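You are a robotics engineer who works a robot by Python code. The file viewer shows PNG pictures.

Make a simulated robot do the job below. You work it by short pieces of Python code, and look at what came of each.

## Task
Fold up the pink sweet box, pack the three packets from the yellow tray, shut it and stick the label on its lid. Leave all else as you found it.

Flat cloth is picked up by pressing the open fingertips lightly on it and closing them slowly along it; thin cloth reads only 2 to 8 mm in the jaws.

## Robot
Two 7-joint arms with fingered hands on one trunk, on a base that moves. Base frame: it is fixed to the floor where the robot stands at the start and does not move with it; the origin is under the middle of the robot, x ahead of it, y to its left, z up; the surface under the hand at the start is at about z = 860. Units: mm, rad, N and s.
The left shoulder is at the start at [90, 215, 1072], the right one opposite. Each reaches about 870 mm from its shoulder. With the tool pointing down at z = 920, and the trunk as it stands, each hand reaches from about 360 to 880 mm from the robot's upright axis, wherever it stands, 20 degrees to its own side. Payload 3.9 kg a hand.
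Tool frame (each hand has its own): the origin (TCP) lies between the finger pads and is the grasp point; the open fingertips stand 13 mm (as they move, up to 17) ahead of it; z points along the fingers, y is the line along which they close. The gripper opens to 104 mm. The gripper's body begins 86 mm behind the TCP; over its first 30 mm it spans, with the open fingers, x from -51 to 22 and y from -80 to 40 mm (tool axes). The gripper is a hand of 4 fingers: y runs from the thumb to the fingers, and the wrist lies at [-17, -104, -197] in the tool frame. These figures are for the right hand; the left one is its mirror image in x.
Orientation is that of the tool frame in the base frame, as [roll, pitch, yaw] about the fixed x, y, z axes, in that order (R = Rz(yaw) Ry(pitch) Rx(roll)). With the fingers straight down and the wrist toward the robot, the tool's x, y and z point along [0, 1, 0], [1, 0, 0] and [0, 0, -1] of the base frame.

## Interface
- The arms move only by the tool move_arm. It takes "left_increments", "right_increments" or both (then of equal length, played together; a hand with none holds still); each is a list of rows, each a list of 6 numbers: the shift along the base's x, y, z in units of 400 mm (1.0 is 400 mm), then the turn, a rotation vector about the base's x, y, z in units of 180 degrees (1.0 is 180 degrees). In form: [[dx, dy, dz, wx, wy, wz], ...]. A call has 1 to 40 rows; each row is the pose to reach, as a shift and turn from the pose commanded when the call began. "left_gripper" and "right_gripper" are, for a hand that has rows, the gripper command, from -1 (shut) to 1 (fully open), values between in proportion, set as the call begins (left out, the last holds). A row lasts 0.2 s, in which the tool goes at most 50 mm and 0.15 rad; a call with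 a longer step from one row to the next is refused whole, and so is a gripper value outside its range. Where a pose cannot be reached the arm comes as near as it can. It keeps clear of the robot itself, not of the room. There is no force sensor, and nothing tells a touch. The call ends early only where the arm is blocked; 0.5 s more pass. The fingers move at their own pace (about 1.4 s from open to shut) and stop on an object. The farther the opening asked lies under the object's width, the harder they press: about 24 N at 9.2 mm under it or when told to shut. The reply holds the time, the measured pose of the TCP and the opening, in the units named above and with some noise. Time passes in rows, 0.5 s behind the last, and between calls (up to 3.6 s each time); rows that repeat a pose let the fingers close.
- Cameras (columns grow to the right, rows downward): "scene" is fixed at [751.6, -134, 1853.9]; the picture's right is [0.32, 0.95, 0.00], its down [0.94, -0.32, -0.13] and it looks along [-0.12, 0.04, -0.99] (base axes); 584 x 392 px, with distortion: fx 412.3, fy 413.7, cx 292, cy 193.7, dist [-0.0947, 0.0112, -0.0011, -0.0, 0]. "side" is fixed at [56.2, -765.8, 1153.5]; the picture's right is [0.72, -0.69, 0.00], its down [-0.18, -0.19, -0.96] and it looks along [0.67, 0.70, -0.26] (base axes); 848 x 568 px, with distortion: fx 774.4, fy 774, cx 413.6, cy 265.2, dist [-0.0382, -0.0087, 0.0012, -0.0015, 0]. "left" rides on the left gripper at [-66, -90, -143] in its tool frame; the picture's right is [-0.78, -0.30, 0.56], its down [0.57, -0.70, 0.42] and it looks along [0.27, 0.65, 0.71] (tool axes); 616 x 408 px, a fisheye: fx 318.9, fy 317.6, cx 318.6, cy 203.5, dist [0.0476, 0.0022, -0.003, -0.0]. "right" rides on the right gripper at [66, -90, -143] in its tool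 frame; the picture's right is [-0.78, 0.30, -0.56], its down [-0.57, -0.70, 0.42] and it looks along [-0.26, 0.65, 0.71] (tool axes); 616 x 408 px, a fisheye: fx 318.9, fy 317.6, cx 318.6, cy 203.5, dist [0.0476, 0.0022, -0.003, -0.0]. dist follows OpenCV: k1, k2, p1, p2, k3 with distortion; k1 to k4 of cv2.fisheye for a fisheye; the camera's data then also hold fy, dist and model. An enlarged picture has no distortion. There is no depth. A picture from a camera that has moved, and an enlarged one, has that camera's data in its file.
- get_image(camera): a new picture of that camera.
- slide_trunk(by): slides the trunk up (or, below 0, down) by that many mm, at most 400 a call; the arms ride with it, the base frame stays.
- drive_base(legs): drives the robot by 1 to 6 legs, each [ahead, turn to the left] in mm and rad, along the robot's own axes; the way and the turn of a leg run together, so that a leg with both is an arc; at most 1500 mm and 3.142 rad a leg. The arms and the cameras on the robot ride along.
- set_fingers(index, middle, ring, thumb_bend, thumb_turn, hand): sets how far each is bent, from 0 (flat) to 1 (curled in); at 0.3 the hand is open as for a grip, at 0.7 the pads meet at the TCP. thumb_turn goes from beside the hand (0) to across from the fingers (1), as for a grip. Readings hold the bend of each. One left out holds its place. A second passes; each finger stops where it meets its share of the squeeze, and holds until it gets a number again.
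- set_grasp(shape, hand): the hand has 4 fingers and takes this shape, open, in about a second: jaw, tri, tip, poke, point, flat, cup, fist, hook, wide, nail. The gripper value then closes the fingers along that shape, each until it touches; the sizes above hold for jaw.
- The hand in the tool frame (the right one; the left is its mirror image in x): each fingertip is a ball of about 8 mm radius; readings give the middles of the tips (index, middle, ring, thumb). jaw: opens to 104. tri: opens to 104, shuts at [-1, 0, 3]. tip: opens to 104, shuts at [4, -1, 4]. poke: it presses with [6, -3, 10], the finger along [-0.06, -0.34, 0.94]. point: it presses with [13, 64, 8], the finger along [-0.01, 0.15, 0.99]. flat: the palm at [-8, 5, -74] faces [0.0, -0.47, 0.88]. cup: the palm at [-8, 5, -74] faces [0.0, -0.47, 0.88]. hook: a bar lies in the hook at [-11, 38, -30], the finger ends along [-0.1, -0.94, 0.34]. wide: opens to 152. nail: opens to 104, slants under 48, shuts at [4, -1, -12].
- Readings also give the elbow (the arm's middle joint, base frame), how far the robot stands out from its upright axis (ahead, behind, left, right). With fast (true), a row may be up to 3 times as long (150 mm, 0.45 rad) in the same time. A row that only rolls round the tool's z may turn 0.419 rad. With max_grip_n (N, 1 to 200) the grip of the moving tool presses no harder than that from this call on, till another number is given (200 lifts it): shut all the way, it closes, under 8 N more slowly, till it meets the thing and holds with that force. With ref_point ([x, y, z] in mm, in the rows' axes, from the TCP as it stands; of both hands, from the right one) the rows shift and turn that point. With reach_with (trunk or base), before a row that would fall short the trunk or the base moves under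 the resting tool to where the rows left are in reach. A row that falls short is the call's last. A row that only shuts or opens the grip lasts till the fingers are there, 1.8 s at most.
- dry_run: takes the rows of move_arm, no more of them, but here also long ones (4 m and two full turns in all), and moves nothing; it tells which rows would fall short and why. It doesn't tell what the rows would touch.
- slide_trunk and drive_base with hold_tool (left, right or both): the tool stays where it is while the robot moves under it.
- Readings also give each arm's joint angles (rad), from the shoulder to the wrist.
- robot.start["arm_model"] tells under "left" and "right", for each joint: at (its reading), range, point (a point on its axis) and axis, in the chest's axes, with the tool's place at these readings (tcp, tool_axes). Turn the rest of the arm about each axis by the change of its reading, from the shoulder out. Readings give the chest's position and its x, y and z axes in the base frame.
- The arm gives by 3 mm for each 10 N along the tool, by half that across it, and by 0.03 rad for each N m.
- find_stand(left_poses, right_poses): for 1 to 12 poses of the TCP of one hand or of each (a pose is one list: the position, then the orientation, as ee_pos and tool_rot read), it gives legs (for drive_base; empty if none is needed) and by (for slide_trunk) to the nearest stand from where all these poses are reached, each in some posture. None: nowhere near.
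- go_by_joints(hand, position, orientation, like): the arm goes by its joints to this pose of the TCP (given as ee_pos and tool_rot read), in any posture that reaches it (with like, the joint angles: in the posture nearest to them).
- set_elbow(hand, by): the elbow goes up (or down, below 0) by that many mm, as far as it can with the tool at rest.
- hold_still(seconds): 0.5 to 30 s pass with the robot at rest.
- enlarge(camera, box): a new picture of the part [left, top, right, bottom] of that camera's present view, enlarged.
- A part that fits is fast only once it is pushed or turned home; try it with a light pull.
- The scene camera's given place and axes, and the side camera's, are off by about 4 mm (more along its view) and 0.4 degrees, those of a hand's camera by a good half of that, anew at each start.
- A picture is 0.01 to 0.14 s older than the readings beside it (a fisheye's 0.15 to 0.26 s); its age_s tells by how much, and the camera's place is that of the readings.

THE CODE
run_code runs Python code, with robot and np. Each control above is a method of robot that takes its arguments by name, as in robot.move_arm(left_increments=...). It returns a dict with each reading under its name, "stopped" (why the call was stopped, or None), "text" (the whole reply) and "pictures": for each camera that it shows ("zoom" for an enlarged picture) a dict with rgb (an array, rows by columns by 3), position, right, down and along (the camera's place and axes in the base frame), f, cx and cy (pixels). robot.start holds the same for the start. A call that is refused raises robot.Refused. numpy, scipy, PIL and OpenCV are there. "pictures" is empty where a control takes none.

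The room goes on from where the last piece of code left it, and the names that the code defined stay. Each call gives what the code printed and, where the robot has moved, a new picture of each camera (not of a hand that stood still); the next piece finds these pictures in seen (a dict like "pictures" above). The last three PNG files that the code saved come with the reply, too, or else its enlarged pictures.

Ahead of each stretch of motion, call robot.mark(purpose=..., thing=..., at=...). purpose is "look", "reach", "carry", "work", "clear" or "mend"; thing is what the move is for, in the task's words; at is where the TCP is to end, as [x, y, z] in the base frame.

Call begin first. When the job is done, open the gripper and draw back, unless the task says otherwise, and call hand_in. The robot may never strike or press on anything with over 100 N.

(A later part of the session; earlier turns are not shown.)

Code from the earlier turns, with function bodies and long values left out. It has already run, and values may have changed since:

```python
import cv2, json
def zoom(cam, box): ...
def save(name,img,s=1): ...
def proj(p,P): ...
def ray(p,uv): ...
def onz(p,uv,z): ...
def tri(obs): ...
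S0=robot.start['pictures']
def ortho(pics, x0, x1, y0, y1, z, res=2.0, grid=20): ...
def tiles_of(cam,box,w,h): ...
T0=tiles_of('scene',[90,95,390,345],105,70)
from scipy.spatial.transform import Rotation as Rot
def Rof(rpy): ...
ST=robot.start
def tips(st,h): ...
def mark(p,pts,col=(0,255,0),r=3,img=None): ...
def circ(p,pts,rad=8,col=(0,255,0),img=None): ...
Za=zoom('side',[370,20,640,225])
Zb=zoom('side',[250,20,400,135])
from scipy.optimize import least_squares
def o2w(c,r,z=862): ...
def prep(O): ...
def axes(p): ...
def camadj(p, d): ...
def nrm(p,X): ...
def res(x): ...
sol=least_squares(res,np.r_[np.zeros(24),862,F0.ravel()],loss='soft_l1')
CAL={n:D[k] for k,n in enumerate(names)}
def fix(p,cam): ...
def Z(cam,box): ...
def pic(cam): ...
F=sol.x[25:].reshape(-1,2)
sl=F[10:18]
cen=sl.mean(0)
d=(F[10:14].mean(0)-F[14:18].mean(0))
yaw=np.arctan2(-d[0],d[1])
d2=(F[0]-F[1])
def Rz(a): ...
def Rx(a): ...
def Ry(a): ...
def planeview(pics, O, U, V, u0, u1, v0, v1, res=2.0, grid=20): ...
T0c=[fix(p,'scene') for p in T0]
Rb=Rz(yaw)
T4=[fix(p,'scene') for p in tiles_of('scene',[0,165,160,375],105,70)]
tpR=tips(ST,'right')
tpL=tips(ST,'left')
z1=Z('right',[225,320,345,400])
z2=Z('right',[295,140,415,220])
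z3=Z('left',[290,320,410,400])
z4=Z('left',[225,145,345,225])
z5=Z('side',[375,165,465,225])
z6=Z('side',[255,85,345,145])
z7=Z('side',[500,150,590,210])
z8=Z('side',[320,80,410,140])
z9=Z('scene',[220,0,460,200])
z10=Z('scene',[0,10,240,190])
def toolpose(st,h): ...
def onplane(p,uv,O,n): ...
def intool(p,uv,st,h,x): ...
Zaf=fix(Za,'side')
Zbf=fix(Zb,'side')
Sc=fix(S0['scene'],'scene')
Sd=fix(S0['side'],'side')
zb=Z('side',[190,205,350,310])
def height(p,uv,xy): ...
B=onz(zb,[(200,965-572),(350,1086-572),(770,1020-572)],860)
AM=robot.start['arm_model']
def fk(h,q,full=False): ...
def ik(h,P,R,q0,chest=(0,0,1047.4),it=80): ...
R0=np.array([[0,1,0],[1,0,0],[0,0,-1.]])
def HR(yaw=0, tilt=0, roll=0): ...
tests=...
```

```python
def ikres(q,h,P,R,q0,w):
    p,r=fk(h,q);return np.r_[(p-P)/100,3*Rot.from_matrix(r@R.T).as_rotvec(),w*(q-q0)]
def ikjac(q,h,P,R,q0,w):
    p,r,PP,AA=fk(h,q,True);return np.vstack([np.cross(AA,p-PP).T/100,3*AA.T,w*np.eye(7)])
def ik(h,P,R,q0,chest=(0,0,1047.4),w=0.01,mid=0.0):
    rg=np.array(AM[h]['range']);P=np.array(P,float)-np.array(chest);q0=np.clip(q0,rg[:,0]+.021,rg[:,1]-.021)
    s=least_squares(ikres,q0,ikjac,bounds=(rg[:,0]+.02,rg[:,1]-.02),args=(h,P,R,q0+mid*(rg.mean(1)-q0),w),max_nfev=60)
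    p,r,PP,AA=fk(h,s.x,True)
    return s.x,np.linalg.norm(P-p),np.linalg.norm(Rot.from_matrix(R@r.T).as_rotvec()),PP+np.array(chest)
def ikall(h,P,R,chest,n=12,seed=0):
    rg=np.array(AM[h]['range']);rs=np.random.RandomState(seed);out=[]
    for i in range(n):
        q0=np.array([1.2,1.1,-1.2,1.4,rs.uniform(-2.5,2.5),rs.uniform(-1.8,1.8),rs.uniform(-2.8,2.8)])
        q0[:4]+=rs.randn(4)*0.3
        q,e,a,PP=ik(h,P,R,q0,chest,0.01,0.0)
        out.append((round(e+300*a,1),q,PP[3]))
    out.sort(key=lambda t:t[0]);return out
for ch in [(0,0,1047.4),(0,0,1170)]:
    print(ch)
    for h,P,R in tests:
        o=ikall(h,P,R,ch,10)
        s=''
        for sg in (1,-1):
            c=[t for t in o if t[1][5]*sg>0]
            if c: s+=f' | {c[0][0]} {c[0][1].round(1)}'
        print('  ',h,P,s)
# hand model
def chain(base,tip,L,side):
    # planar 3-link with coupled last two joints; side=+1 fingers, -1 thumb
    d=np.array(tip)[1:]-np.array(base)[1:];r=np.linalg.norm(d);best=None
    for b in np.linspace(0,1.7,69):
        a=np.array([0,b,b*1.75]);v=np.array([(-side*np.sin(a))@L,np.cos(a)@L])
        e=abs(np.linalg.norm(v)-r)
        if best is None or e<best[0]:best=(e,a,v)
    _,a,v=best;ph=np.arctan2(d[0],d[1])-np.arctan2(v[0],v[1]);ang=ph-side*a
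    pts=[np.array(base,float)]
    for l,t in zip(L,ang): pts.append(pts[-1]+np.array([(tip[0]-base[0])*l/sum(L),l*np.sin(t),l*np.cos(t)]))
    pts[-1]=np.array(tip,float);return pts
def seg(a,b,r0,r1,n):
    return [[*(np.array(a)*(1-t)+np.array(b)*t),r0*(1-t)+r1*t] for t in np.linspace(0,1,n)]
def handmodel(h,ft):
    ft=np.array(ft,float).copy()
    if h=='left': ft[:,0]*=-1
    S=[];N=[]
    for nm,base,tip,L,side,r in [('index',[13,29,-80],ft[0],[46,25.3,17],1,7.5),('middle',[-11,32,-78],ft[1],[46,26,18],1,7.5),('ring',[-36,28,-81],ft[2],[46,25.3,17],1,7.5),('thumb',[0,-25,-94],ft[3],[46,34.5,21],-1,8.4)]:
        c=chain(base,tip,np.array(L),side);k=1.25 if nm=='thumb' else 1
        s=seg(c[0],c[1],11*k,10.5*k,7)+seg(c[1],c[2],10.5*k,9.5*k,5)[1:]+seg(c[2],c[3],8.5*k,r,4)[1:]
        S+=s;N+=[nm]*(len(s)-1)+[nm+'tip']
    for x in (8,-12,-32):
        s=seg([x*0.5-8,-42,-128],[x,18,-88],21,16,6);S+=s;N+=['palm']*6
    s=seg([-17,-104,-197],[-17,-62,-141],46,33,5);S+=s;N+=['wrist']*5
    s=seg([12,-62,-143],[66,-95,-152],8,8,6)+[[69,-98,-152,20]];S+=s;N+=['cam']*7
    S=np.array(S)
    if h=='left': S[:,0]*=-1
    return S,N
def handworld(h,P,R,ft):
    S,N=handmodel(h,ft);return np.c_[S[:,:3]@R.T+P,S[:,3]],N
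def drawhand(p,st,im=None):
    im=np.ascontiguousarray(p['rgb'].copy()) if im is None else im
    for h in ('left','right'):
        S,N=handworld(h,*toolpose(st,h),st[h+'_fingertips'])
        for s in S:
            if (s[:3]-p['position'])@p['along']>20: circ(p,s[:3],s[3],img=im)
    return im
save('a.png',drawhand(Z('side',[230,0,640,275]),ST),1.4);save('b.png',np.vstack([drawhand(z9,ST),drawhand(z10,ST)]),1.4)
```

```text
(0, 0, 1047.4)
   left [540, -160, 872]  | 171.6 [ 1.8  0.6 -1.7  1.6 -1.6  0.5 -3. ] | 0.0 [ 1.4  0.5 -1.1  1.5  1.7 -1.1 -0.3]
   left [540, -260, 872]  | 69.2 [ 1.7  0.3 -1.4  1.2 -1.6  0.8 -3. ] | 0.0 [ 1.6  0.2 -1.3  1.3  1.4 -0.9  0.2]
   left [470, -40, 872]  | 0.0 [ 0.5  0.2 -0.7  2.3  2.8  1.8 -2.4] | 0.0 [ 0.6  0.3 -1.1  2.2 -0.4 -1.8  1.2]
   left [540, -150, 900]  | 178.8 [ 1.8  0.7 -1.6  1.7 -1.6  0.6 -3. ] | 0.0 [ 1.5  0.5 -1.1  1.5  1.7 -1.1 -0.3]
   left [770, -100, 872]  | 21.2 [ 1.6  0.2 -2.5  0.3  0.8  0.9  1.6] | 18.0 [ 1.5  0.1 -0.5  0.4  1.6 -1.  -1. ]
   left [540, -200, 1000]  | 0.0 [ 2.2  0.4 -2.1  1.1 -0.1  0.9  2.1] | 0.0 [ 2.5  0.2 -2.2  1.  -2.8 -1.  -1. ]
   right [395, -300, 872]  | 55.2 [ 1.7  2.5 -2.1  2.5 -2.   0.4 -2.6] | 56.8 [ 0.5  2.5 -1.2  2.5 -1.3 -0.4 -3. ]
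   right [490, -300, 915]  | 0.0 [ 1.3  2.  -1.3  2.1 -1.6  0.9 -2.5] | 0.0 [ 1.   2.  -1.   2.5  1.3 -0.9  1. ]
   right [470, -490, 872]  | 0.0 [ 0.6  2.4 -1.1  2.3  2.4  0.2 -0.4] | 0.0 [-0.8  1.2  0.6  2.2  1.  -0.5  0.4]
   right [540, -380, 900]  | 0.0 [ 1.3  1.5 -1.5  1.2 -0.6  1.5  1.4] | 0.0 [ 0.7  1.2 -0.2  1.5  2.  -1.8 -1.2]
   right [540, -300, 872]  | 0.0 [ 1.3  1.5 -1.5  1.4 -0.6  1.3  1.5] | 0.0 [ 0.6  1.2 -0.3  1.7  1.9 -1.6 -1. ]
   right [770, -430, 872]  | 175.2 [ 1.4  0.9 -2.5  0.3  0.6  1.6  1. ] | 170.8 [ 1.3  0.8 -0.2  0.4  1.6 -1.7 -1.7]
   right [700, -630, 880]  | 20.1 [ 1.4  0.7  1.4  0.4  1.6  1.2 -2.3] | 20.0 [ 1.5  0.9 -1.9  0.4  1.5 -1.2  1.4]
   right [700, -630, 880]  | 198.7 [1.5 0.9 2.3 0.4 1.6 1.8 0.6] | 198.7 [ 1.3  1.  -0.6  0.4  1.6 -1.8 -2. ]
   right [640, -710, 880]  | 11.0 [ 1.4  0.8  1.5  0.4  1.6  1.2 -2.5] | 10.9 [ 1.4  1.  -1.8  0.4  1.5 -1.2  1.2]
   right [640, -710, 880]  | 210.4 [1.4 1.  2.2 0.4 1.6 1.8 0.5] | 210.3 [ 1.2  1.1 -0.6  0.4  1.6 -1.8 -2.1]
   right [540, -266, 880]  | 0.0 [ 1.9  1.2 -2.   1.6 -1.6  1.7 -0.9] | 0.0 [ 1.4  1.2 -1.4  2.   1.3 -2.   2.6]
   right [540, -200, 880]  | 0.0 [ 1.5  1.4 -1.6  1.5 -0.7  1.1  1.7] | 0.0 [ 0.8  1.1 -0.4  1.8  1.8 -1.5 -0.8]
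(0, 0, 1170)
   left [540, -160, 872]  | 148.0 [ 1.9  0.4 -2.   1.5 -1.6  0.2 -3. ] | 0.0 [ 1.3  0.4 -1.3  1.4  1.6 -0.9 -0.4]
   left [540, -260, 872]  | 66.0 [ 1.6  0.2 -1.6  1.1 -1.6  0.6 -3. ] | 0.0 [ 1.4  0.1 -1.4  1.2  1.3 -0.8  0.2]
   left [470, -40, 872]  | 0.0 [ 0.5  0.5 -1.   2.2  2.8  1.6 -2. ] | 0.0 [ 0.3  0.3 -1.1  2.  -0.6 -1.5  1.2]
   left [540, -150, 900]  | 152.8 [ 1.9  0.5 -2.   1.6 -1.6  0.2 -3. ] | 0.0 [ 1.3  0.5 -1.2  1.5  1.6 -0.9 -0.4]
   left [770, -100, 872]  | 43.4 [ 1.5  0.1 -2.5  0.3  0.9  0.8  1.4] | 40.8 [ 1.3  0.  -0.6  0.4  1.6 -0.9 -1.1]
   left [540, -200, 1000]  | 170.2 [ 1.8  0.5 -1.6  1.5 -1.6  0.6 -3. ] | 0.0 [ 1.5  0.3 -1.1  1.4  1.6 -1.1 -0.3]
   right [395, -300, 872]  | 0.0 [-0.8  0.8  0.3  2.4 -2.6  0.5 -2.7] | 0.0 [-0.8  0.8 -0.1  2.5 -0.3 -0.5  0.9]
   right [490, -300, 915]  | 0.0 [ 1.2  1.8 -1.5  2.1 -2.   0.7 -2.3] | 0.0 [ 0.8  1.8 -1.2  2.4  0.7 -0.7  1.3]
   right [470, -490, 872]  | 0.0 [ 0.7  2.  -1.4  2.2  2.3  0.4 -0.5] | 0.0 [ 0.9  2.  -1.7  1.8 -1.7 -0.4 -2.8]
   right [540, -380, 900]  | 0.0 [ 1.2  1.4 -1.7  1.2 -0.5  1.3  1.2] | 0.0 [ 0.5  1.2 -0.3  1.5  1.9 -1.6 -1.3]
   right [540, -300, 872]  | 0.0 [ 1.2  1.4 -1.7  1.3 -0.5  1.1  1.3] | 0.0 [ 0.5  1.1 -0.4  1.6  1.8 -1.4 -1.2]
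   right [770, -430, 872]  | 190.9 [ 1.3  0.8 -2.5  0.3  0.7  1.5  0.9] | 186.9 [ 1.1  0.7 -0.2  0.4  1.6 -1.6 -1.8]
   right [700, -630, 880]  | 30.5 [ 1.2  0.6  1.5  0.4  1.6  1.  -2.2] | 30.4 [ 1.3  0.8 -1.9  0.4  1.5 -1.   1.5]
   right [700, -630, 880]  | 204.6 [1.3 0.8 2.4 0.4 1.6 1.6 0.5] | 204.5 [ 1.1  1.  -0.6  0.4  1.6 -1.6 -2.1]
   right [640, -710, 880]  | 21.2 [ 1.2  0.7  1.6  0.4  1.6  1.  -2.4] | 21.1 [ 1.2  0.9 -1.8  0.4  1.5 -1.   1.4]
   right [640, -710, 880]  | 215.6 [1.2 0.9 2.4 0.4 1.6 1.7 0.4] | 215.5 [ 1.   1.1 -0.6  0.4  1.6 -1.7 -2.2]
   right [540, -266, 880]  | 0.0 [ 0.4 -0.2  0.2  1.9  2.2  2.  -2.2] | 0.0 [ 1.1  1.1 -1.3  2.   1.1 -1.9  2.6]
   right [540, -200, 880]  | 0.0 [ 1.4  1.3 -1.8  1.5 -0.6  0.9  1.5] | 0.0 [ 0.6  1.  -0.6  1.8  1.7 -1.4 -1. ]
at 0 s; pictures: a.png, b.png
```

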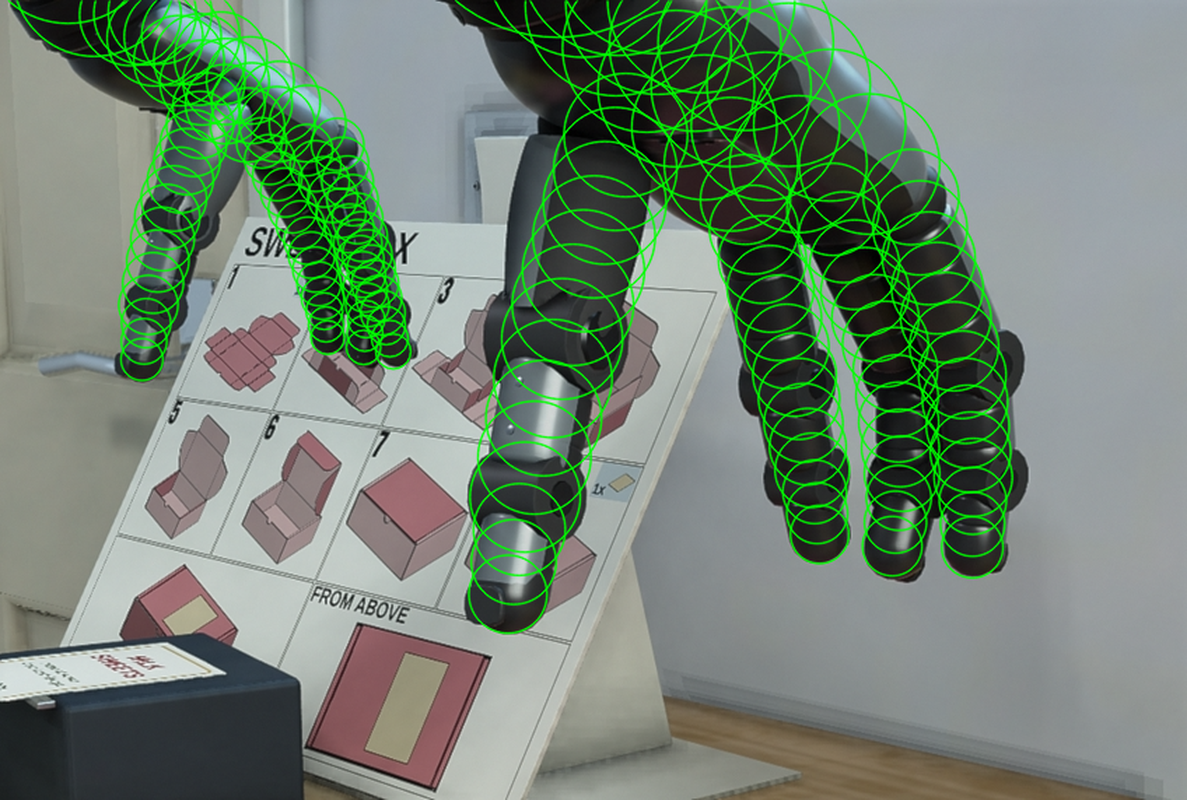

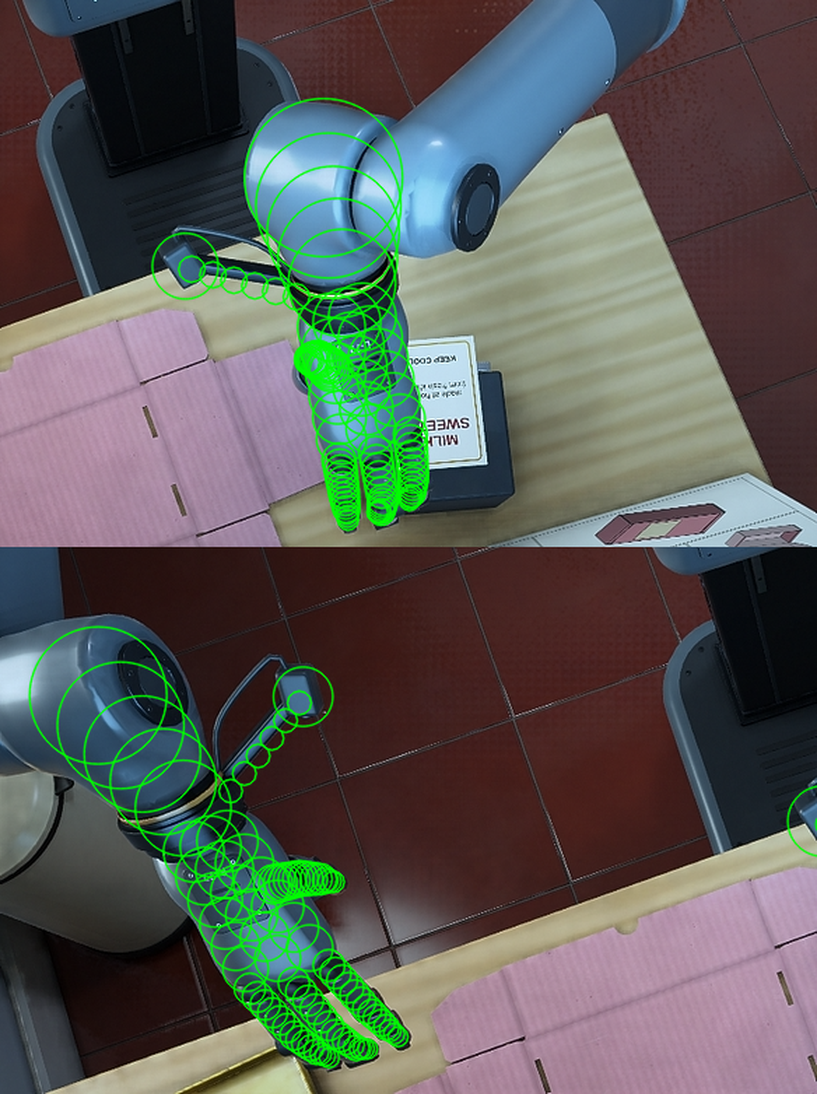

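```python
def mir(L,s): return [(u,s*v) for u,v in L]
PAN={'base':(None,None,None,[(-74,-116.5),(74,-116.5),(74,116.5),(-74,116.5)]),
 'front':('base',(-74,0),(0,1),[(-74,-113.3),(-74,113.3),(-142,113.3),(-142,10),(-135,7),(-132,0),(-135,-7),(-142,-10),(-142,-113.3)]),
 'back':('base',(74,0),(0,-1),[(74,-113.3),(143,-113.3),(143,113.3),(74,113.3)]),
 'lid':('back',(143,0),(0,-1),[(143,-105.3),(287.5,-105.3),(287.5,105.3),(143,105.3)]),
 'tuck':('lid',(287.5,0),(0,-1),[(287.5,-100.5),(330,-100.5),(344,-94),(350,-80),(350,80),(344,94),(330,100.5),(287.5,100.5)])}
for s,n in ((1,'L'),(-1,'R')):
    PAN['fe'+n]=('front',(0,s*113.3),(s,0),mir([(-77.5,113.3),(-77.5,179),(-81.5,183),(-124.5,183),(-137,158),(-140,113.3)],s))
    PAN['be'+n]=('back',(0,s*113.3),(s,0),mir([(77.5,113.3),(77.5,179),(81.5,183),(124.5,183),(137.5,158),(140.5,113.3)],s))
    PAN['side'+n]=('base',(0,s*116.5),(s,0),mir([(-75.5,116.5),(75.5,116.5),(75.5,185),(-75.5,185)],s))
    PAN['rim'+n]=('side'+n,(0,s*185),(s,0),mir([(-71.5,185),(71.5,185),(71.5,191.5),(-71.5,191.5)],s))
    PAN['in'+n]=('rim'+n,(0,s*191.5),(s,0),mir([(-71.5,191.5),(71.5,191.5),(68.3,257.5),(53,257.5),(51,260.5),(27,260.5),(25,257.5),(-25,257.5),(-27,260.5),(-51,260.5),(-53,257.5),(-68.3,257.5)],s))
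    PAN['wing'+n]=('lid',(0,s*105.3),(s,0),mir([(145,105.3),(147,115),(152,124),(160,134),(172,144),(188,154.5),(206.5,164.2),(260,164.2),(281,105.3)],s))
BOX={'x':537.1,'y':-266.1,'yaw':1.38,'z':861.5}
for k in PAN:
    if k!='base': BOX[k]=0.0
def boxT(B):
    T={'base':(Rz(np.radians(B['yaw']))@Rx(np.radians(B.get('roll',0)))@Ry(np.radians(B.get('pitch',0))),np.array([B['x'],B['y'],B['z']]))}
    for k,(par,o,a,poly) in PAN.items():
        if par is None: continue
        Rp,tp_=T[par];Ri=Rot.from_rotvec(np.array([*a,0.])*np.radians(B[k])).as_matrix();o3=np.array([*o,0.])
        T[k]=(Rp@Ri,Rp@(o3-Ri@o3)+tp_)
    return T
def bp(B,k,u,v,w=0):
    R,t=boxT(B)[k];return R@np.array([u,v,w],float)+t
def bw(u,v,z,B=None):
    B=B or BOX;p=bp(B,'base',u,v);p[2]=z;return p
def wb(P,B=None):
    B=B or BOX;R,t=boxT(B)['base'];q=(np.array(P)-t)@R;q[...,2]=np.array(P)[...,2];return q
def W(B=None,**k): return {**(B or BOX),**k}
def drawbox(p,B=None,im=None,col=(0,255,255),w=0):
    B=B or BOX;im=np.ascontiguousarray(p['rgb'].copy()) if im is None else im;T=boxT(B)
    for k,(_,_,_,poly) in PAN.items():
        R,t=T[k];Q=np.c_[np.array(poly),np.full(len(poly),w)];Q=np.vstack([Q,Q[:1]])
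        Q=np.vstack([np.linspace(a,b,6) for a,b in zip(Q[:-1],Q[1:])])@R.T+t
        if (((Q-p['position'])@p['along'])<5).any() and 'fish' not in str(p.get('model','')): continue
        uv=proj(p,Q)
        if np.abs(uv).max()<20000: cv2.polylines(im,[np.round(uv*16).astype(np.int32)],False,col,1,cv2.LINE_AA,4)
    return im
def polydist(Q,poly):
    A=np.array(poly,float);Bq=np.roll(A,-1,0);E=Bq-A
    d=Q[:,None,:2]-A;t=np.clip((d*E).sum(-1)/(E*E).sum(-1),0,1);dd=np.linalg.norm(d-t[...,None]*E,axis=-1).min(1)
    y=Q[:,1:2];x=Q[:,0:1];c=((A[:,1]>y)!=(Bq[:,1]>y))&(x<A[:,0]+(y-A[:,1])*E[:,0]/np.where(E[:,1]==0,1e-9,E[:,1]))
    dd[c.sum(1)%2==1]=0;return np.hypot(dd,Q[:,2])
def obox(c,yaw,half,pitch=0): return (np.array(c,float),Rz(np.radians(yaw))@Ry(np.radians(pitch)),np.array(half,float))
OBS={'table':obox([680,-250,840],0,[325,700,20]),'block':obox([609.5,77,896.5],-13.8,[54,59,36.5]),'label':obox([555,90,935],-13.8,[55,36,2]),
 'tray':obox([635,-645,870],6,[200,112,11]),'green':obox([700,-628,877],6,[64,29,15]),'white':obox([640,-710,877],4,[64,29,15]),'orange':obox([513,-663,877],-80,[64,29,15]),
 'card':obox([775,85,990],-2,[3,160,150],28)}
def boxdist(Q,ob):
    c,R,hf=ob;q=np.abs((Q-c)@R)-hf;return np.linalg.norm(np.maximum(q,0),axis=1)+np.minimum(q.max(1),0)
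def armspheres(h,q,chest):
    p,r,PP,AA=fk(h,q,True);PP=PP+np.array(chest);s=1 if h=='left' else -1
    hs=PP[5]+s*62*AA[5]
    return np.array(seg(hs,PP[4],40,42,6)+seg(PP[4],PP[3],45,50,3))
def clear(h,P,R,ft,B,extra=None,lim=6):
    S,N=handworld(h,P,R,ft)
    if extra is not None: S=np.vstack([S,extra]);N=N+['arm']*len(extra)
    out={};T=boxT(B);N=np.array(N)
    for k in PAN:
        d=polydist((S[:,:3]-T[k][1])@T[k][0],PAN[k][3])-1.5-S[:,3]
        for i in np.where(d<lim)[0]: out[(N[i],k)]=min(out.get((N[i],k),99),d[i])
    for k,ob in OBS.items():
        d=boxdist(S[:,:3],ob)-S[:,3]
        for i in np.where(d<lim)[0]: out[(N[i],k)]=min(out.get((N[i],k),99),d[i])
    return out,S,N
def hh(S1,N1,S2,N2):
    d=np.linalg.norm(S1[:,None,:3]-S2[None,:,:3],axis=-1)-S1[:,3:4]-S2[:,3];i,j=np.unravel_index(d.argmin(),d.shape);return round(d.min()),str(N1[i]),str(N2[j])
def fmt(o): return ' '.join(f'{a}/{b}:{d:.0f}' for (a,b),d in sorted(o.items(),key=lambda t:t[1]))
save('a.png',drawbox(Z('side',[190,230,720,520]),w=1.5),1.5)
Sr=fix(S0['right'],'right')
print('base front',onz(Sr,[(45,372),(30,335),(25,402)],200),onz(Sr,[(45,372)],300))
print('table edge (right cam)',onz(Sr,[(60,292),(130,345),(220,392)],860))
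JAW={'right':np.array(ST['right_fingertips']),'left':np.array(ST['left_fingertips'])}
for dz in (0,100,180):
    ch=(0,0,1047.4+dz);print(dz)
    for h,P,R,q0 in [('left',bw(10,40,871),HR(-75),[1.4,.4,-1.2,1.4,1.5,-1,0]),('right',bw(-135,-85,872),HR(20,20),[.8,1.8,-1.2,2.2,1.2,-.7,.3]),('right',bw(-45,-85,905),HR(20,5),[.8,1.8,-1.2,2.2,1.2,-.7,.3]),('right',bw(-65,-225,872),HR(10,20),[.8,1.8,-1.2,2.2,1.2,-.7,.3]),('right',bw(260,-135,872),HR(-15,-10),[1.3,1,-1.2,.8,1.2,-1,.8]),('right',bw(215,-150,872),HR(-75,-15),[1.3,1,-1.2,.8,1.2,-1,.8])]:
        q,e,a,PP=ik(h,P,R,q0,ch);print(h,P.round(),round(e,1),round(a,2),q.round(2),PP[3].round())
```

```text
base front [[ 195.014 -205.519  200.   ]
 [ 255.611 -116.65   200.   ]
 [  90.127 -197.777  200.   ]] [[ 209.412 -220.524  300.   ]]
table edge (right cam) [[ 364.345 -274.58   860.   ]
 [ 359.707 -362.817  860.   ]
 [ 360.752 -468.847  860.   ]]
0
left [ 546. -226.  871.] 0.0 0.0 [ 1.49  0.3  -1.2   1.41  1.44 -0.99  0.08] [ 380.  195. 1047.]
right [ 404. -354.  872.] 10.3 0.02 [ 0.98  2.48 -1.3   2.49  2.84 -0.17 -1.  ] [ -27. -437. 1213.]
right [ 494. -352.  905.] 0.0 0.0 [ 1.03  2.14 -1.14  2.35  1.7  -0.54  0.24] [  51. -483. 1176.]
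right [ 478. -493.  872.] 0.0 0.0 [ 0.62  2.31 -1.31  2.18  1.1   0.24  0.7 ] [  32. -459. 1211.]
right [ 800. -395.  872.] 13.1 0.03 [ 1.5   0.66 -1.4   0.36  1.57 -1.07  0.29] [ 371. -294. 1073.]
right [ 756. -411.  872.] 6.7 0.02 [ 1.54  0.63 -1.64  0.36  1.55 -1.4   1.37] [ 373. -284. 1076.]
100
left [ 546. -226.  871.] 0.0 0.0 [ 1.36  0.24 -1.31  1.34  1.33 -0.85  0.05] [ 372.  190. 1098.]
right [ 404. -354.  872.] 0.1 0.0 [ 1.16  2.26 -1.79  2.49  2.47  0.11 -0.95] [  10. -477. 1268.]
right [ 494. -352.  905.] 0.0 0.0 [ 0.8   2.   -1.26  2.31  1.14 -0.31  0.59] [  84. -495. 1252.]
right [ 478. -493.  872.] 0.0 0.0 [ 0.71  2.08 -1.46  2.11  1.69  0.22  0.  ] [  65. -490. 1263.]
right [ 800. -395.  872.] 16.8 0.04 [ 1.35  0.62 -1.43  0.36  1.57 -0.91  0.32] [ 368. -294. 1127.]
right [ 756. -411.  872.] 9.5 0.02 [ 1.4   0.59 -1.67  0.36  1.56 -1.25  1.43] [ 371. -284. 1130.]
180
left [ 546. -226.  871.] 0.0 0.0 [ 1.25  0.15 -1.38  1.21  1.28 -0.73 -0.02] [ 359.  176. 1141.]
right [ 404. -354.  872.] 0.0 0.0 [ 0.58  1.98 -1.46  2.38  2.13  0.41 -0.68] [  83. -499. 1320.]
right [ 494. -352.  905.] 0.0 0.0 [ 0.36  1.81 -1.03  2.16  0.61 -0.22  0.95] [ 107. -507. 1280.]
right [ 478. -493.  872.] 0.0 0.0 [ 0.56  1.88 -1.42  1.98  1.8   0.32 -0.18] [  99. -505. 1296.]
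right [ 800. -395.  872.] 27.8 0.06 [ 1.25  0.58 -1.47  0.36  1.57 -0.77  0.37] [ 362. -293. 1171.]
right [ 756. -411.  872.] 19.2 0.04 [ 1.29  0.55 -1.71  0.36  1.56 -1.12  1.49] [ 365. -283. 1174.]
at 0 s; pictures: a.png
```

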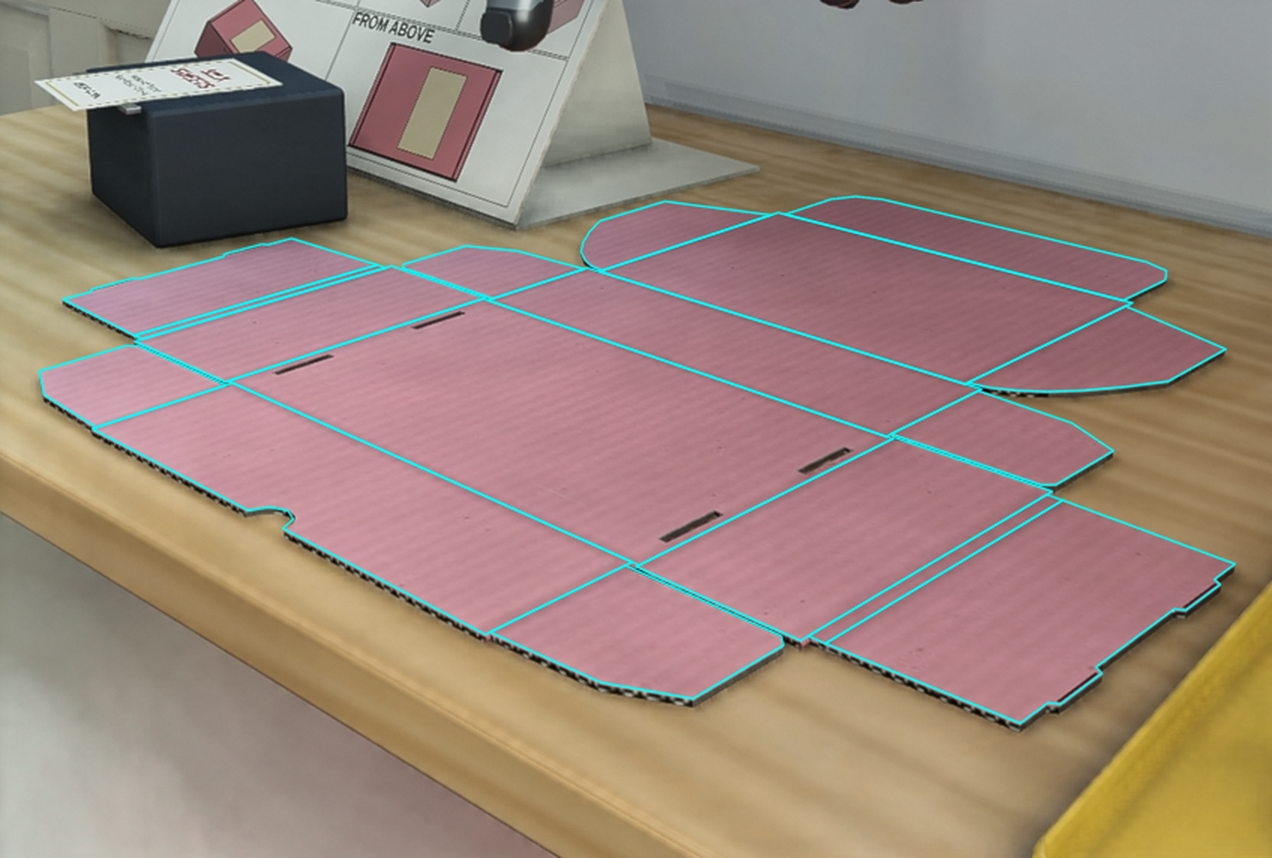

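```python
def rpy(R): return Rot.from_matrix(R).as_euler('xyz').tolist()
ch=(0,0,1047.4+130)
PL=bw(10,40,960);RL=HR(-75)
qL,e,a,PP=ik('left',PL,RL,[1.4,.3,-1.3,1.4,1.4,-.9,0],ch);print(qL,e,a)
q0=np.array(ST['left_joint angles'])
for t in np.linspace(0,1,11):
    q=q0+(qL-q0)*t;p,r=fk('left',q);p=p+ch
    o,S,N=clear('left',p,r,JAW['left'],BOX,armspheres('left',q,ch),80);print(round(t,1),p.round(),fmt(o)[:100])
def rowsof(c,poses):
    return [[*((np.array(P)-c[0])/400),*(Rot.from_matrix(R@c[1].T).as_rotvec()/np.pi)] for P,R in poses]
CMD={h:(np.array(ST[h+'_ee_pos']),R0.copy()) for h in ('left','right')}
r=robot.dry_run(right_increments=rowsof(CMD['right'],[(bw(-150,-85,930),HR(20,20)),(bw(-135,-85,872),HR(20,20)),(bw(-45,-85,905),HR(20,5))]))
print(r['text'])
r=robot.dry_run(left_increments=rowsof(CMD['left'],[(PL,RL)]))
print(r['text'])
```

```text
[ 1.449  0.288 -1.259  1.394  1.405 -0.917  0.077] 0.0002611236814279685 1.3119772533830148e-06
0.0 [ 606.  -29. 1213.] 
0.1 [ 555. -131. 1210.] 
0.2 [ 507. -210. 1245.] 
0.3 [ 486. -258. 1304.] 
0.4 [ 505. -278. 1359.] 
0.5 [ 560. -278. 1382.] 
0.6 [ 627. -269. 1353.] 
0.7 [ 677. -257. 1273.] 
0.8 [ 684. -248. 1162.] 
0.9 [ 638. -239. 1048.] 
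1.0 [ 546. -226.  960.] 
right hand would fall short: row 1, 2 (row 1: joint 2 at its end (1 is at the shoulder); short by 61.0 mm and 0.192 rad; another posture of the arm reaches the last pose; with reach_with the robot looks for a place from which the rows are in reach)
right fingertips at the last pose, as now bent (base frame): [[545.0, -321.0, 907.0], [554.0, -342.0, 906.0], [561.0, -365.0, 910.0], [438.0, -373.0, 899.0]]
left hand would fall short: row 1 (row 1: joint 7 at its end (1 is at the shoulder); short by 68.0 mm and 0.384 rad; another posture of the arm reaches the last pose; with reach_with the robot looks for a place from which the rows are in reach)
left fingertips at the last pose, as now bent (base frame): [[549.0, -286.0, 957.0], [571.0, -281.0, 956.0], [594.0, -275.0, 960.0], [529.0, -168.0, 959.0]]
at 0 s; pictures: scene, side
```

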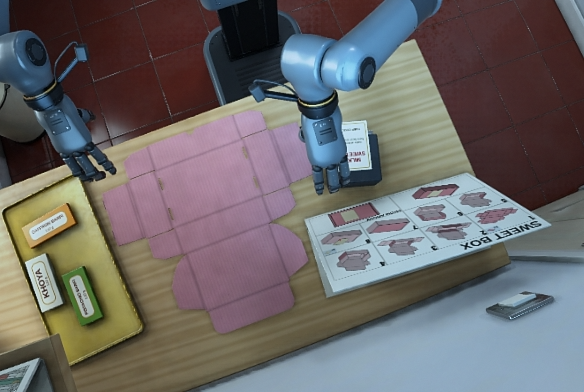

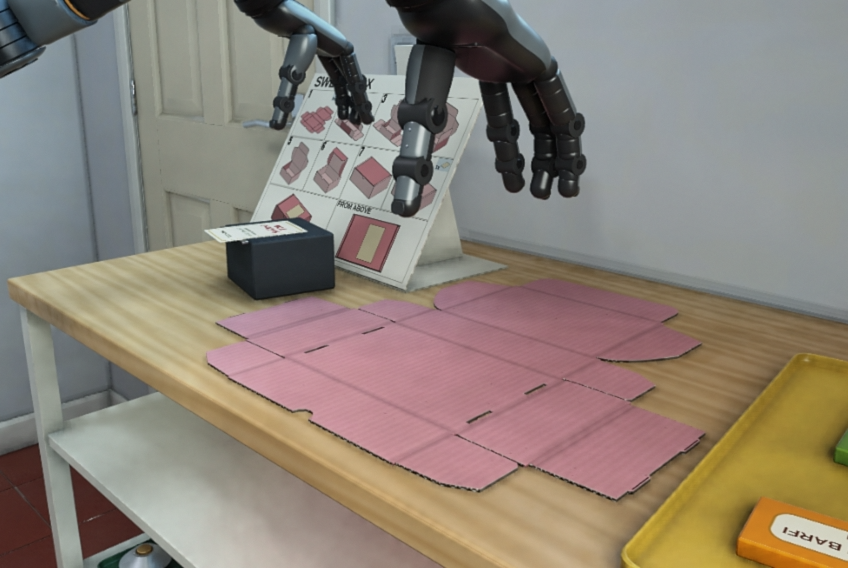

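```python
def show(r,full=False):
    global ST
    ST=r
    print('t',r['t'],'stopped',r['stopped'],'chest',r['chest position'])
    for h in ('left','right'):
        P,R=toolpose(r,h)
        print(' ',h,P,'dev',(P-CMD[h][0]).round(1),np.degrees(Rot.from_matrix(R@CMD[h][1].T).as_rotvec()).round(1),'gap',r[h+'_finger_gap'],'q',np.round(r[h+'_joint angles'],2))
        if full: print('    ',r[h+'_shape'],r[h+'_bend'],r[h+'_fingertips'],r[h+'_elbow'])
    t=r['text'].split('\n')
    ex=[l for l in t if not any(l.startswith(k) for k in ('t:','left_','right_','trunk','robot x','stands','chest'))]
    if ex: print('  TXT',ex)
robot.mark(purpose='reach',thing='pink sweet box',at=bw(10,40,871).round().tolist())
r=robot.slide_trunk(by=130,hold_tool='right');show(r)
try:
    r=robot.go_by_joints(hand='left',position=PL.tolist(),orientation=rpy(RL),like=qL.tolist());CMD['left']=(PL,RL);show(r,True)
except robot.Refused as e: print('refused',e)
```

```text
t 2.6 stopped None chest [-0.3, 0.2, 1177.0]
  left [ 605.1  -30.2 1212.9] dev [ -1.5  -0.2 129.3] [-0. -0. -0.] gap 103.6 q [ 1.85  0.72 -1.12  1.26 -1.82  1.55 -2.22]
  right [ 433.1 -424.1 1067.1] dev [-0.8 -0.7 -0.3] [ 0.   0.  -0.1] gap 103.4 q [ 0.68  2.48 -1.04  2.09 -0.75  0.53  2.85]
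t 6.9 stopped None chest [0.0, 0.7, 1176.5]
  left [ 545.8 -226.2  960.3] dev [-0.3 -0.3  0.3] [ 0.  -0.2  0. ] gap 103.7 q [ 1.46  0.29 -1.26  1.4   1.41 -0.91  0.08]
     jaw [0.3, 0.3, 0.3, 0.3, 0.98] [[-10.7, 58.2, 3.6], [11.0, 59.9, 3.2], [35.1, 59.6, 0.3], [0.3, -59.8, 0.8]] [380.7, 196.1, 1158.9]
  right [ 433.5 -423.4 1066.4] dev [-0.4  0.  -1. ] [-0.  -0.  -0.1] gap 103.4 q [ 0.69  2.48 -1.04  2.09 -0.75  0.54  2.85]
     jaw [0.3, 0.3, 0.3, 0.3, 0.98] [[11.5, 58.8, 2.7], [-10.5, 60.1, 3.2], [-35.0, 60.1, 0.1], [-0.3, -60.1, 1.0]] [7.1, -427.1, 1367.9]
at 7 s; pictures: scene, left, side
```

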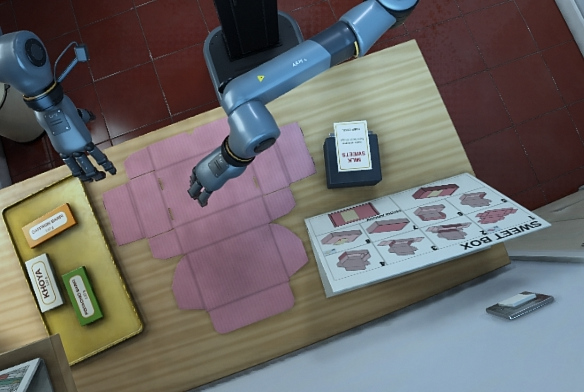

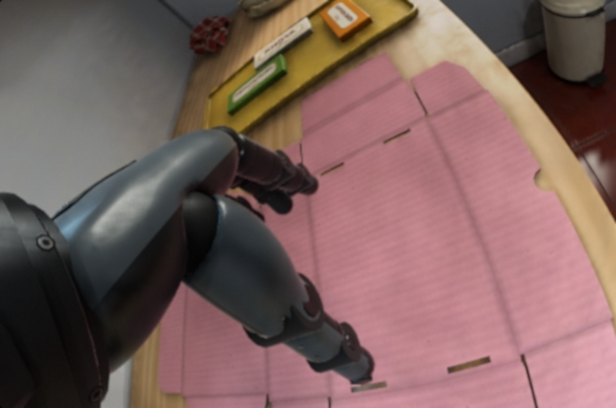

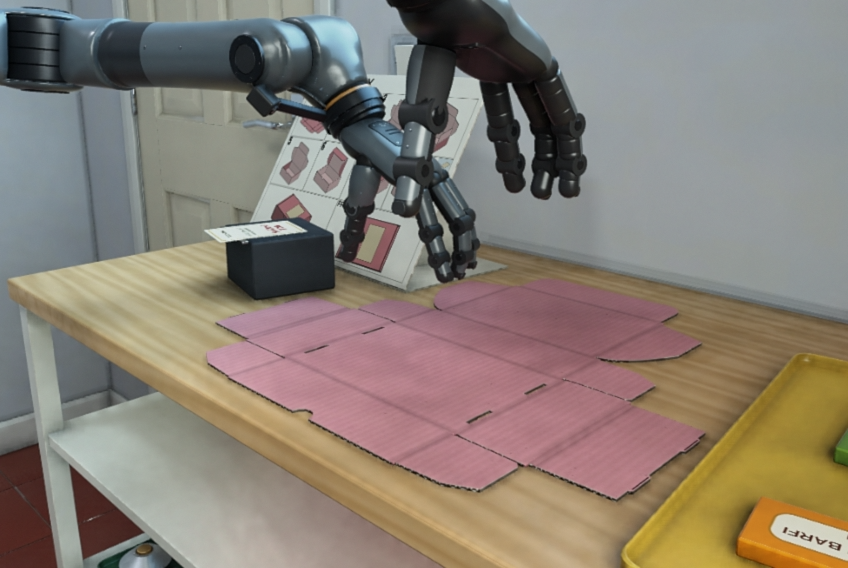

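```python
from scipy.spatial.transform import Slerp
def lerp(a,b,t):
    return (np.array(a[0])*(1-t)+np.array(b[0])*t, Rot.from_rotvec(Rot.from_matrix(b[1]@a[1].T).as_rotvec()*t).as_matrix()@a[1])
def line(a,b,step=40,ast=0.13,n=None):
    if n is None: n=max(1,int(np.ceil(max(np.linalg.norm(np.array(b[0])-a[0])/step,np.linalg.norm(Rot.from_matrix(b[1]@a[1].T).as_rotvec())/ast)-1e-6)))
    return [lerp(a,b,(i+1)/n) for i in range(n)]
def path(h,*wps,start=None):
    cur=start or CMD[h];out=[]
    for w in wps:
        st=w[2] if len(w)>2 else 40
        b=(np.array(w[0],float),w[1]);out+=line(cur,b,st);cur=b
    return out
def pad(L,Rr):
    if L and Rr:
        n=max(len(L),len(Rr));L=L+[L[-1]]*(n-len(L));Rr=Rr+[Rr[-1]]*(n-len(Rr))
    return L,Rr
def dry(L=None,R=None):
    L,R=pad(L,R);kw={}
    k=max(1,int(np.ceil(len(L or R)/40)))
    if L: kw['left_increments']=rowsof(CMD['left'],L[::-1][::k][::-1])
    if R: kw['right_increments']=rowsof(CMD['right'],R[::-1][::k][::-1])
    t=robot.dry_run(**kw)['text'];print('DRY',[l for l in t.split('\n') if 'fingertips' not in l]);return 'short' not in t
def go(L=None,R=None,lg=None,rg=None,full=False,**kw0):
    L,R=pad(L,R);n=len(L or R)
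    for i in range(0,n,40):
        kw=dict(kw0)
        if L: kw['left_increments']=rowsof(CMD['left'],L[i:i+40])
        if R: kw['right_increments']=rowsof(CMD['right'],R[i:i+40])
        if i==0 and lg is not None: kw['left_gripper']=lg
        if i==0 and rg is not None: kw['right_gripper']=rg
        r=robot.move_arm(**kw)
        if L: CMD['left']=L[i:i+40][-1]
        if R: CMD['right']=R[i:i+40][-1]
        show(r,full)
        if r['stopped'] or 'short' in r['text']: raise RuntimeError('stopped: '+str(r['stopped']))
    return r
def gv(gap): return float(np.clip(2*gap/104-1,-1,1))
def FT_(h): return np.array(ST[h+'_fingertips'],float)
def chk(L=None,R=None,B=None,ftL=None,ftR=None,every=1,lim=4,arms=True):
    L,R=pad(L,R);n=len(L or R);L=L or [CMD['left']]*n;R=R or [CMD['right']]*n
    q={h:np.array(ST[h+'_joint angles']) for h in ('left','right')};ch=ST['chest position']
    for i in range(n):
        Bi=B[min(i,len(B)-1)] if isinstance(B,list) else (B or BOX);s='';SS=[]
        for h,(P,Rr),ft in (('left',L[i],ftL),('right',R[i],ftR)):
            q[h],e,a,PP=ik(h,P,Rr,q[h],ch,0.03)
            if i%every and i!=n-1: continue
            o,S,N=clear(h,P,Rr,FT_(h) if ft is None else ft,Bi,armspheres(h,q[h],ch) if arms else None,lim);SS+=[S,N]
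            s+=f' |{h[0].upper()} '+(f'IK!{e:.0f},{a:.2f} ' if e>2 or a>.02 else '')+fmt(o)
        if SS:
            d=hh(*SS);print(i,s,('| HH '+str(d)) if d[0]<25 else '')
    print('q end',q['left'].round(2),q['right'].round(2))
pl=path('left',(bw(10,45,882),HR(-75,1),20))
pr=path('right',(bw(-150,-85,915),HR(20,10),30))
chk(pl,pr,every=2)
if dry(pl,pr):
    robot.mark(purpose='reach',thing='front wall of the pink sweet box',at=pr[-1][0].round().tolist())
    r=robot.set_grasp(shape='nail',hand='right');show(r,True)
    go(pl,pr,rg=gv(12),full=True)
```

```text
0  |L  |R  
2  |L  |R  
4  |L  |R  
5  |L  |R  
q end [ 1.34  0.26 -1.35  1.35  1.33 -0.78  0.06] [ 1.44  2.34 -2.23  2.3  -0.72  0.14  2.  ]
DRY ['every row is in reach']
t 7.8 stopped None chest [-0.2, 0.7, 1176.5]
  left [ 545.8 -226.3  960.3] dev [-0.3 -0.4  0.3] [ 0.  -0.2  0. ] gap 103.7 q [ 1.46  0.29 -1.26  1.4   1.41 -0.91  0.08]
     jaw [0.3, 0.3, 0.3, 0.3, 0.98] [[-10.7, 58.2, 3.6], [11.0, 59.9, 3.2], [35.1, 59.6, 0.3], [0.3, -59.8, 0.8]] [380.7, 196.1, 1158.9]
  right [ 433.3 -423.4 1066.4] dev [-0.6  0.  -1. ] [-0.  -0.  -0.1] gap 98.2 q [ 0.69  2.48 -1.04  2.09 -0.75  0.54  2.85]
     nail [0.32, 0.92, 0.93, 0.3, 0.98] [[11.9, 57.8, 2.8], [-11.1, -2.7, -44.3], [-29.7, -6.5, -50.9], [-0.3, -60.1, 1.0]] [7.1, -427.1, 1367.9]
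t 9.5 stopped None chest [-0.2, 0.7, 1176.5]
  left [ 547.2 -220.8  881.9] dev [ 1.2  0.1 -0.1] [-0.2 -0.1 -0. ] gap 103.7 q [ 1.33  0.26 -1.34  1.36  1.32 -0.79  0.05]
     jaw [0.3, 0.3, 0.3, 0.3, 0.98] [[-10.7, 58.2, 3.6], [11.0, 59.9, 3.2], [35.1, 59.6, 0.3], [0.3, -59.8, 0.8]] [368.5, 198.8, 1121.5]
  right [ 390.7 -355.5  913. ] dev [ 1.5 -0.8 -2. ] [ 0.2 -0.1 -0. ] gap 17.0 q [ 1.4   2.33 -2.21  2.31 -0.64  0.11  1.93]
     nail [0.74, 0.93, 0.95, 0.5, 1.0] [[7.9, 12.6, -11.2], [-10.6, -3.3, -46.4], [-29.7, -7.0, -53.9], [0.8, -19.0, -12.7]] [-17.6, -476.0, 1271.8]
  TXT ["left joints allow a turn about the tool's z of: [0.698, -1.745]", "right joints allow a turn about the tool's z of: [0.524, -5.934]"]
at 9 s; pictures: scene, right, left, side
```

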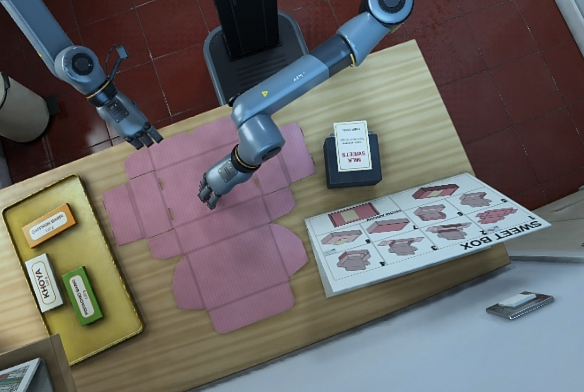

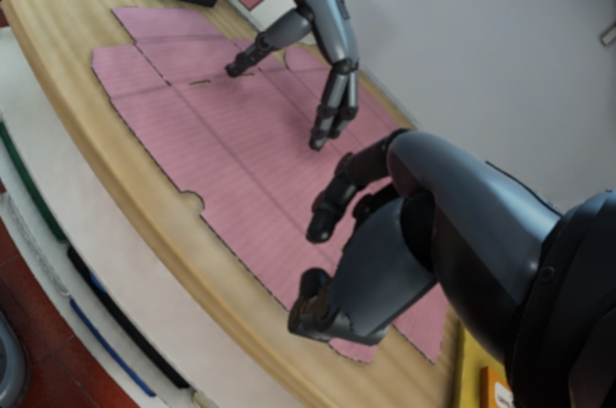

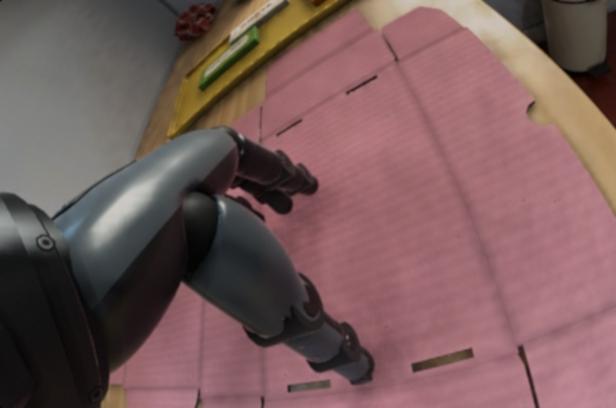

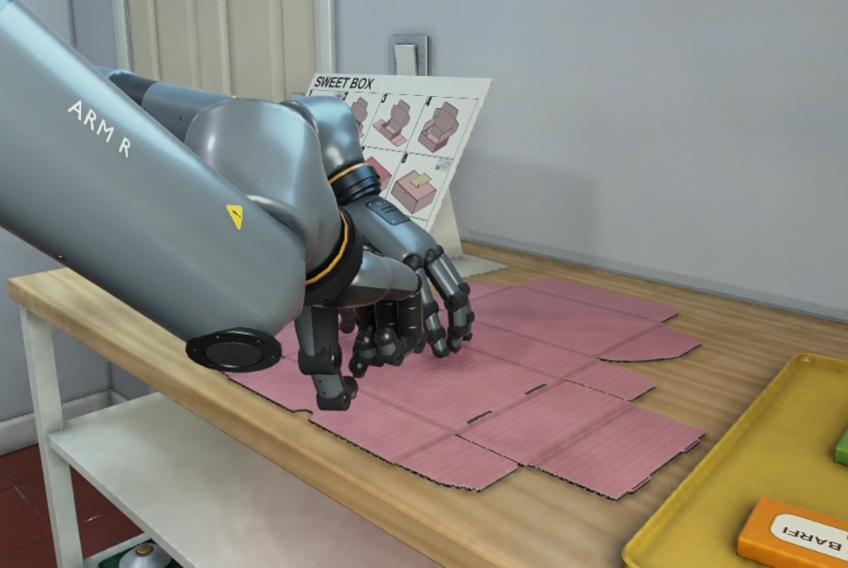

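```python
def Zat(cam,P,w,asp=None):
    p=pic(cam) if cam in ('left','right') else fix(S0[cam],cam)
    H,Wd=p['rgb'].shape[:2];u,v=proj(p,P)[0];h=w*H/Wd
    l=np.clip(u-w/2,0,Wd-w);t=np.clip(v-h/2,0,H-h)
    return Z(cam,[l,t,l+w,t+h])
def now():
    global ST
    r=robot.get_image(camera='scene')
    if 'left_ee_pos' in r: ST=r
    return r
r=now();print(r.keys());print(r['text'])
tpR=tips(ST,'right')
za=Zat('side',tpR[[0,3]].mean(0),140);zb=Zat('right',tpR[[0,3]].mean(0),200)
save('a.png',circ(za,tpR[[0,3]]),1.5);save('b.png',circ(zb,tpR[[0,3]]),2)
```

```text
dict_keys(['stopped', 'text', 'taken', 'pictures'])
taken
at 9 s; pictures: a.png, b.png
```

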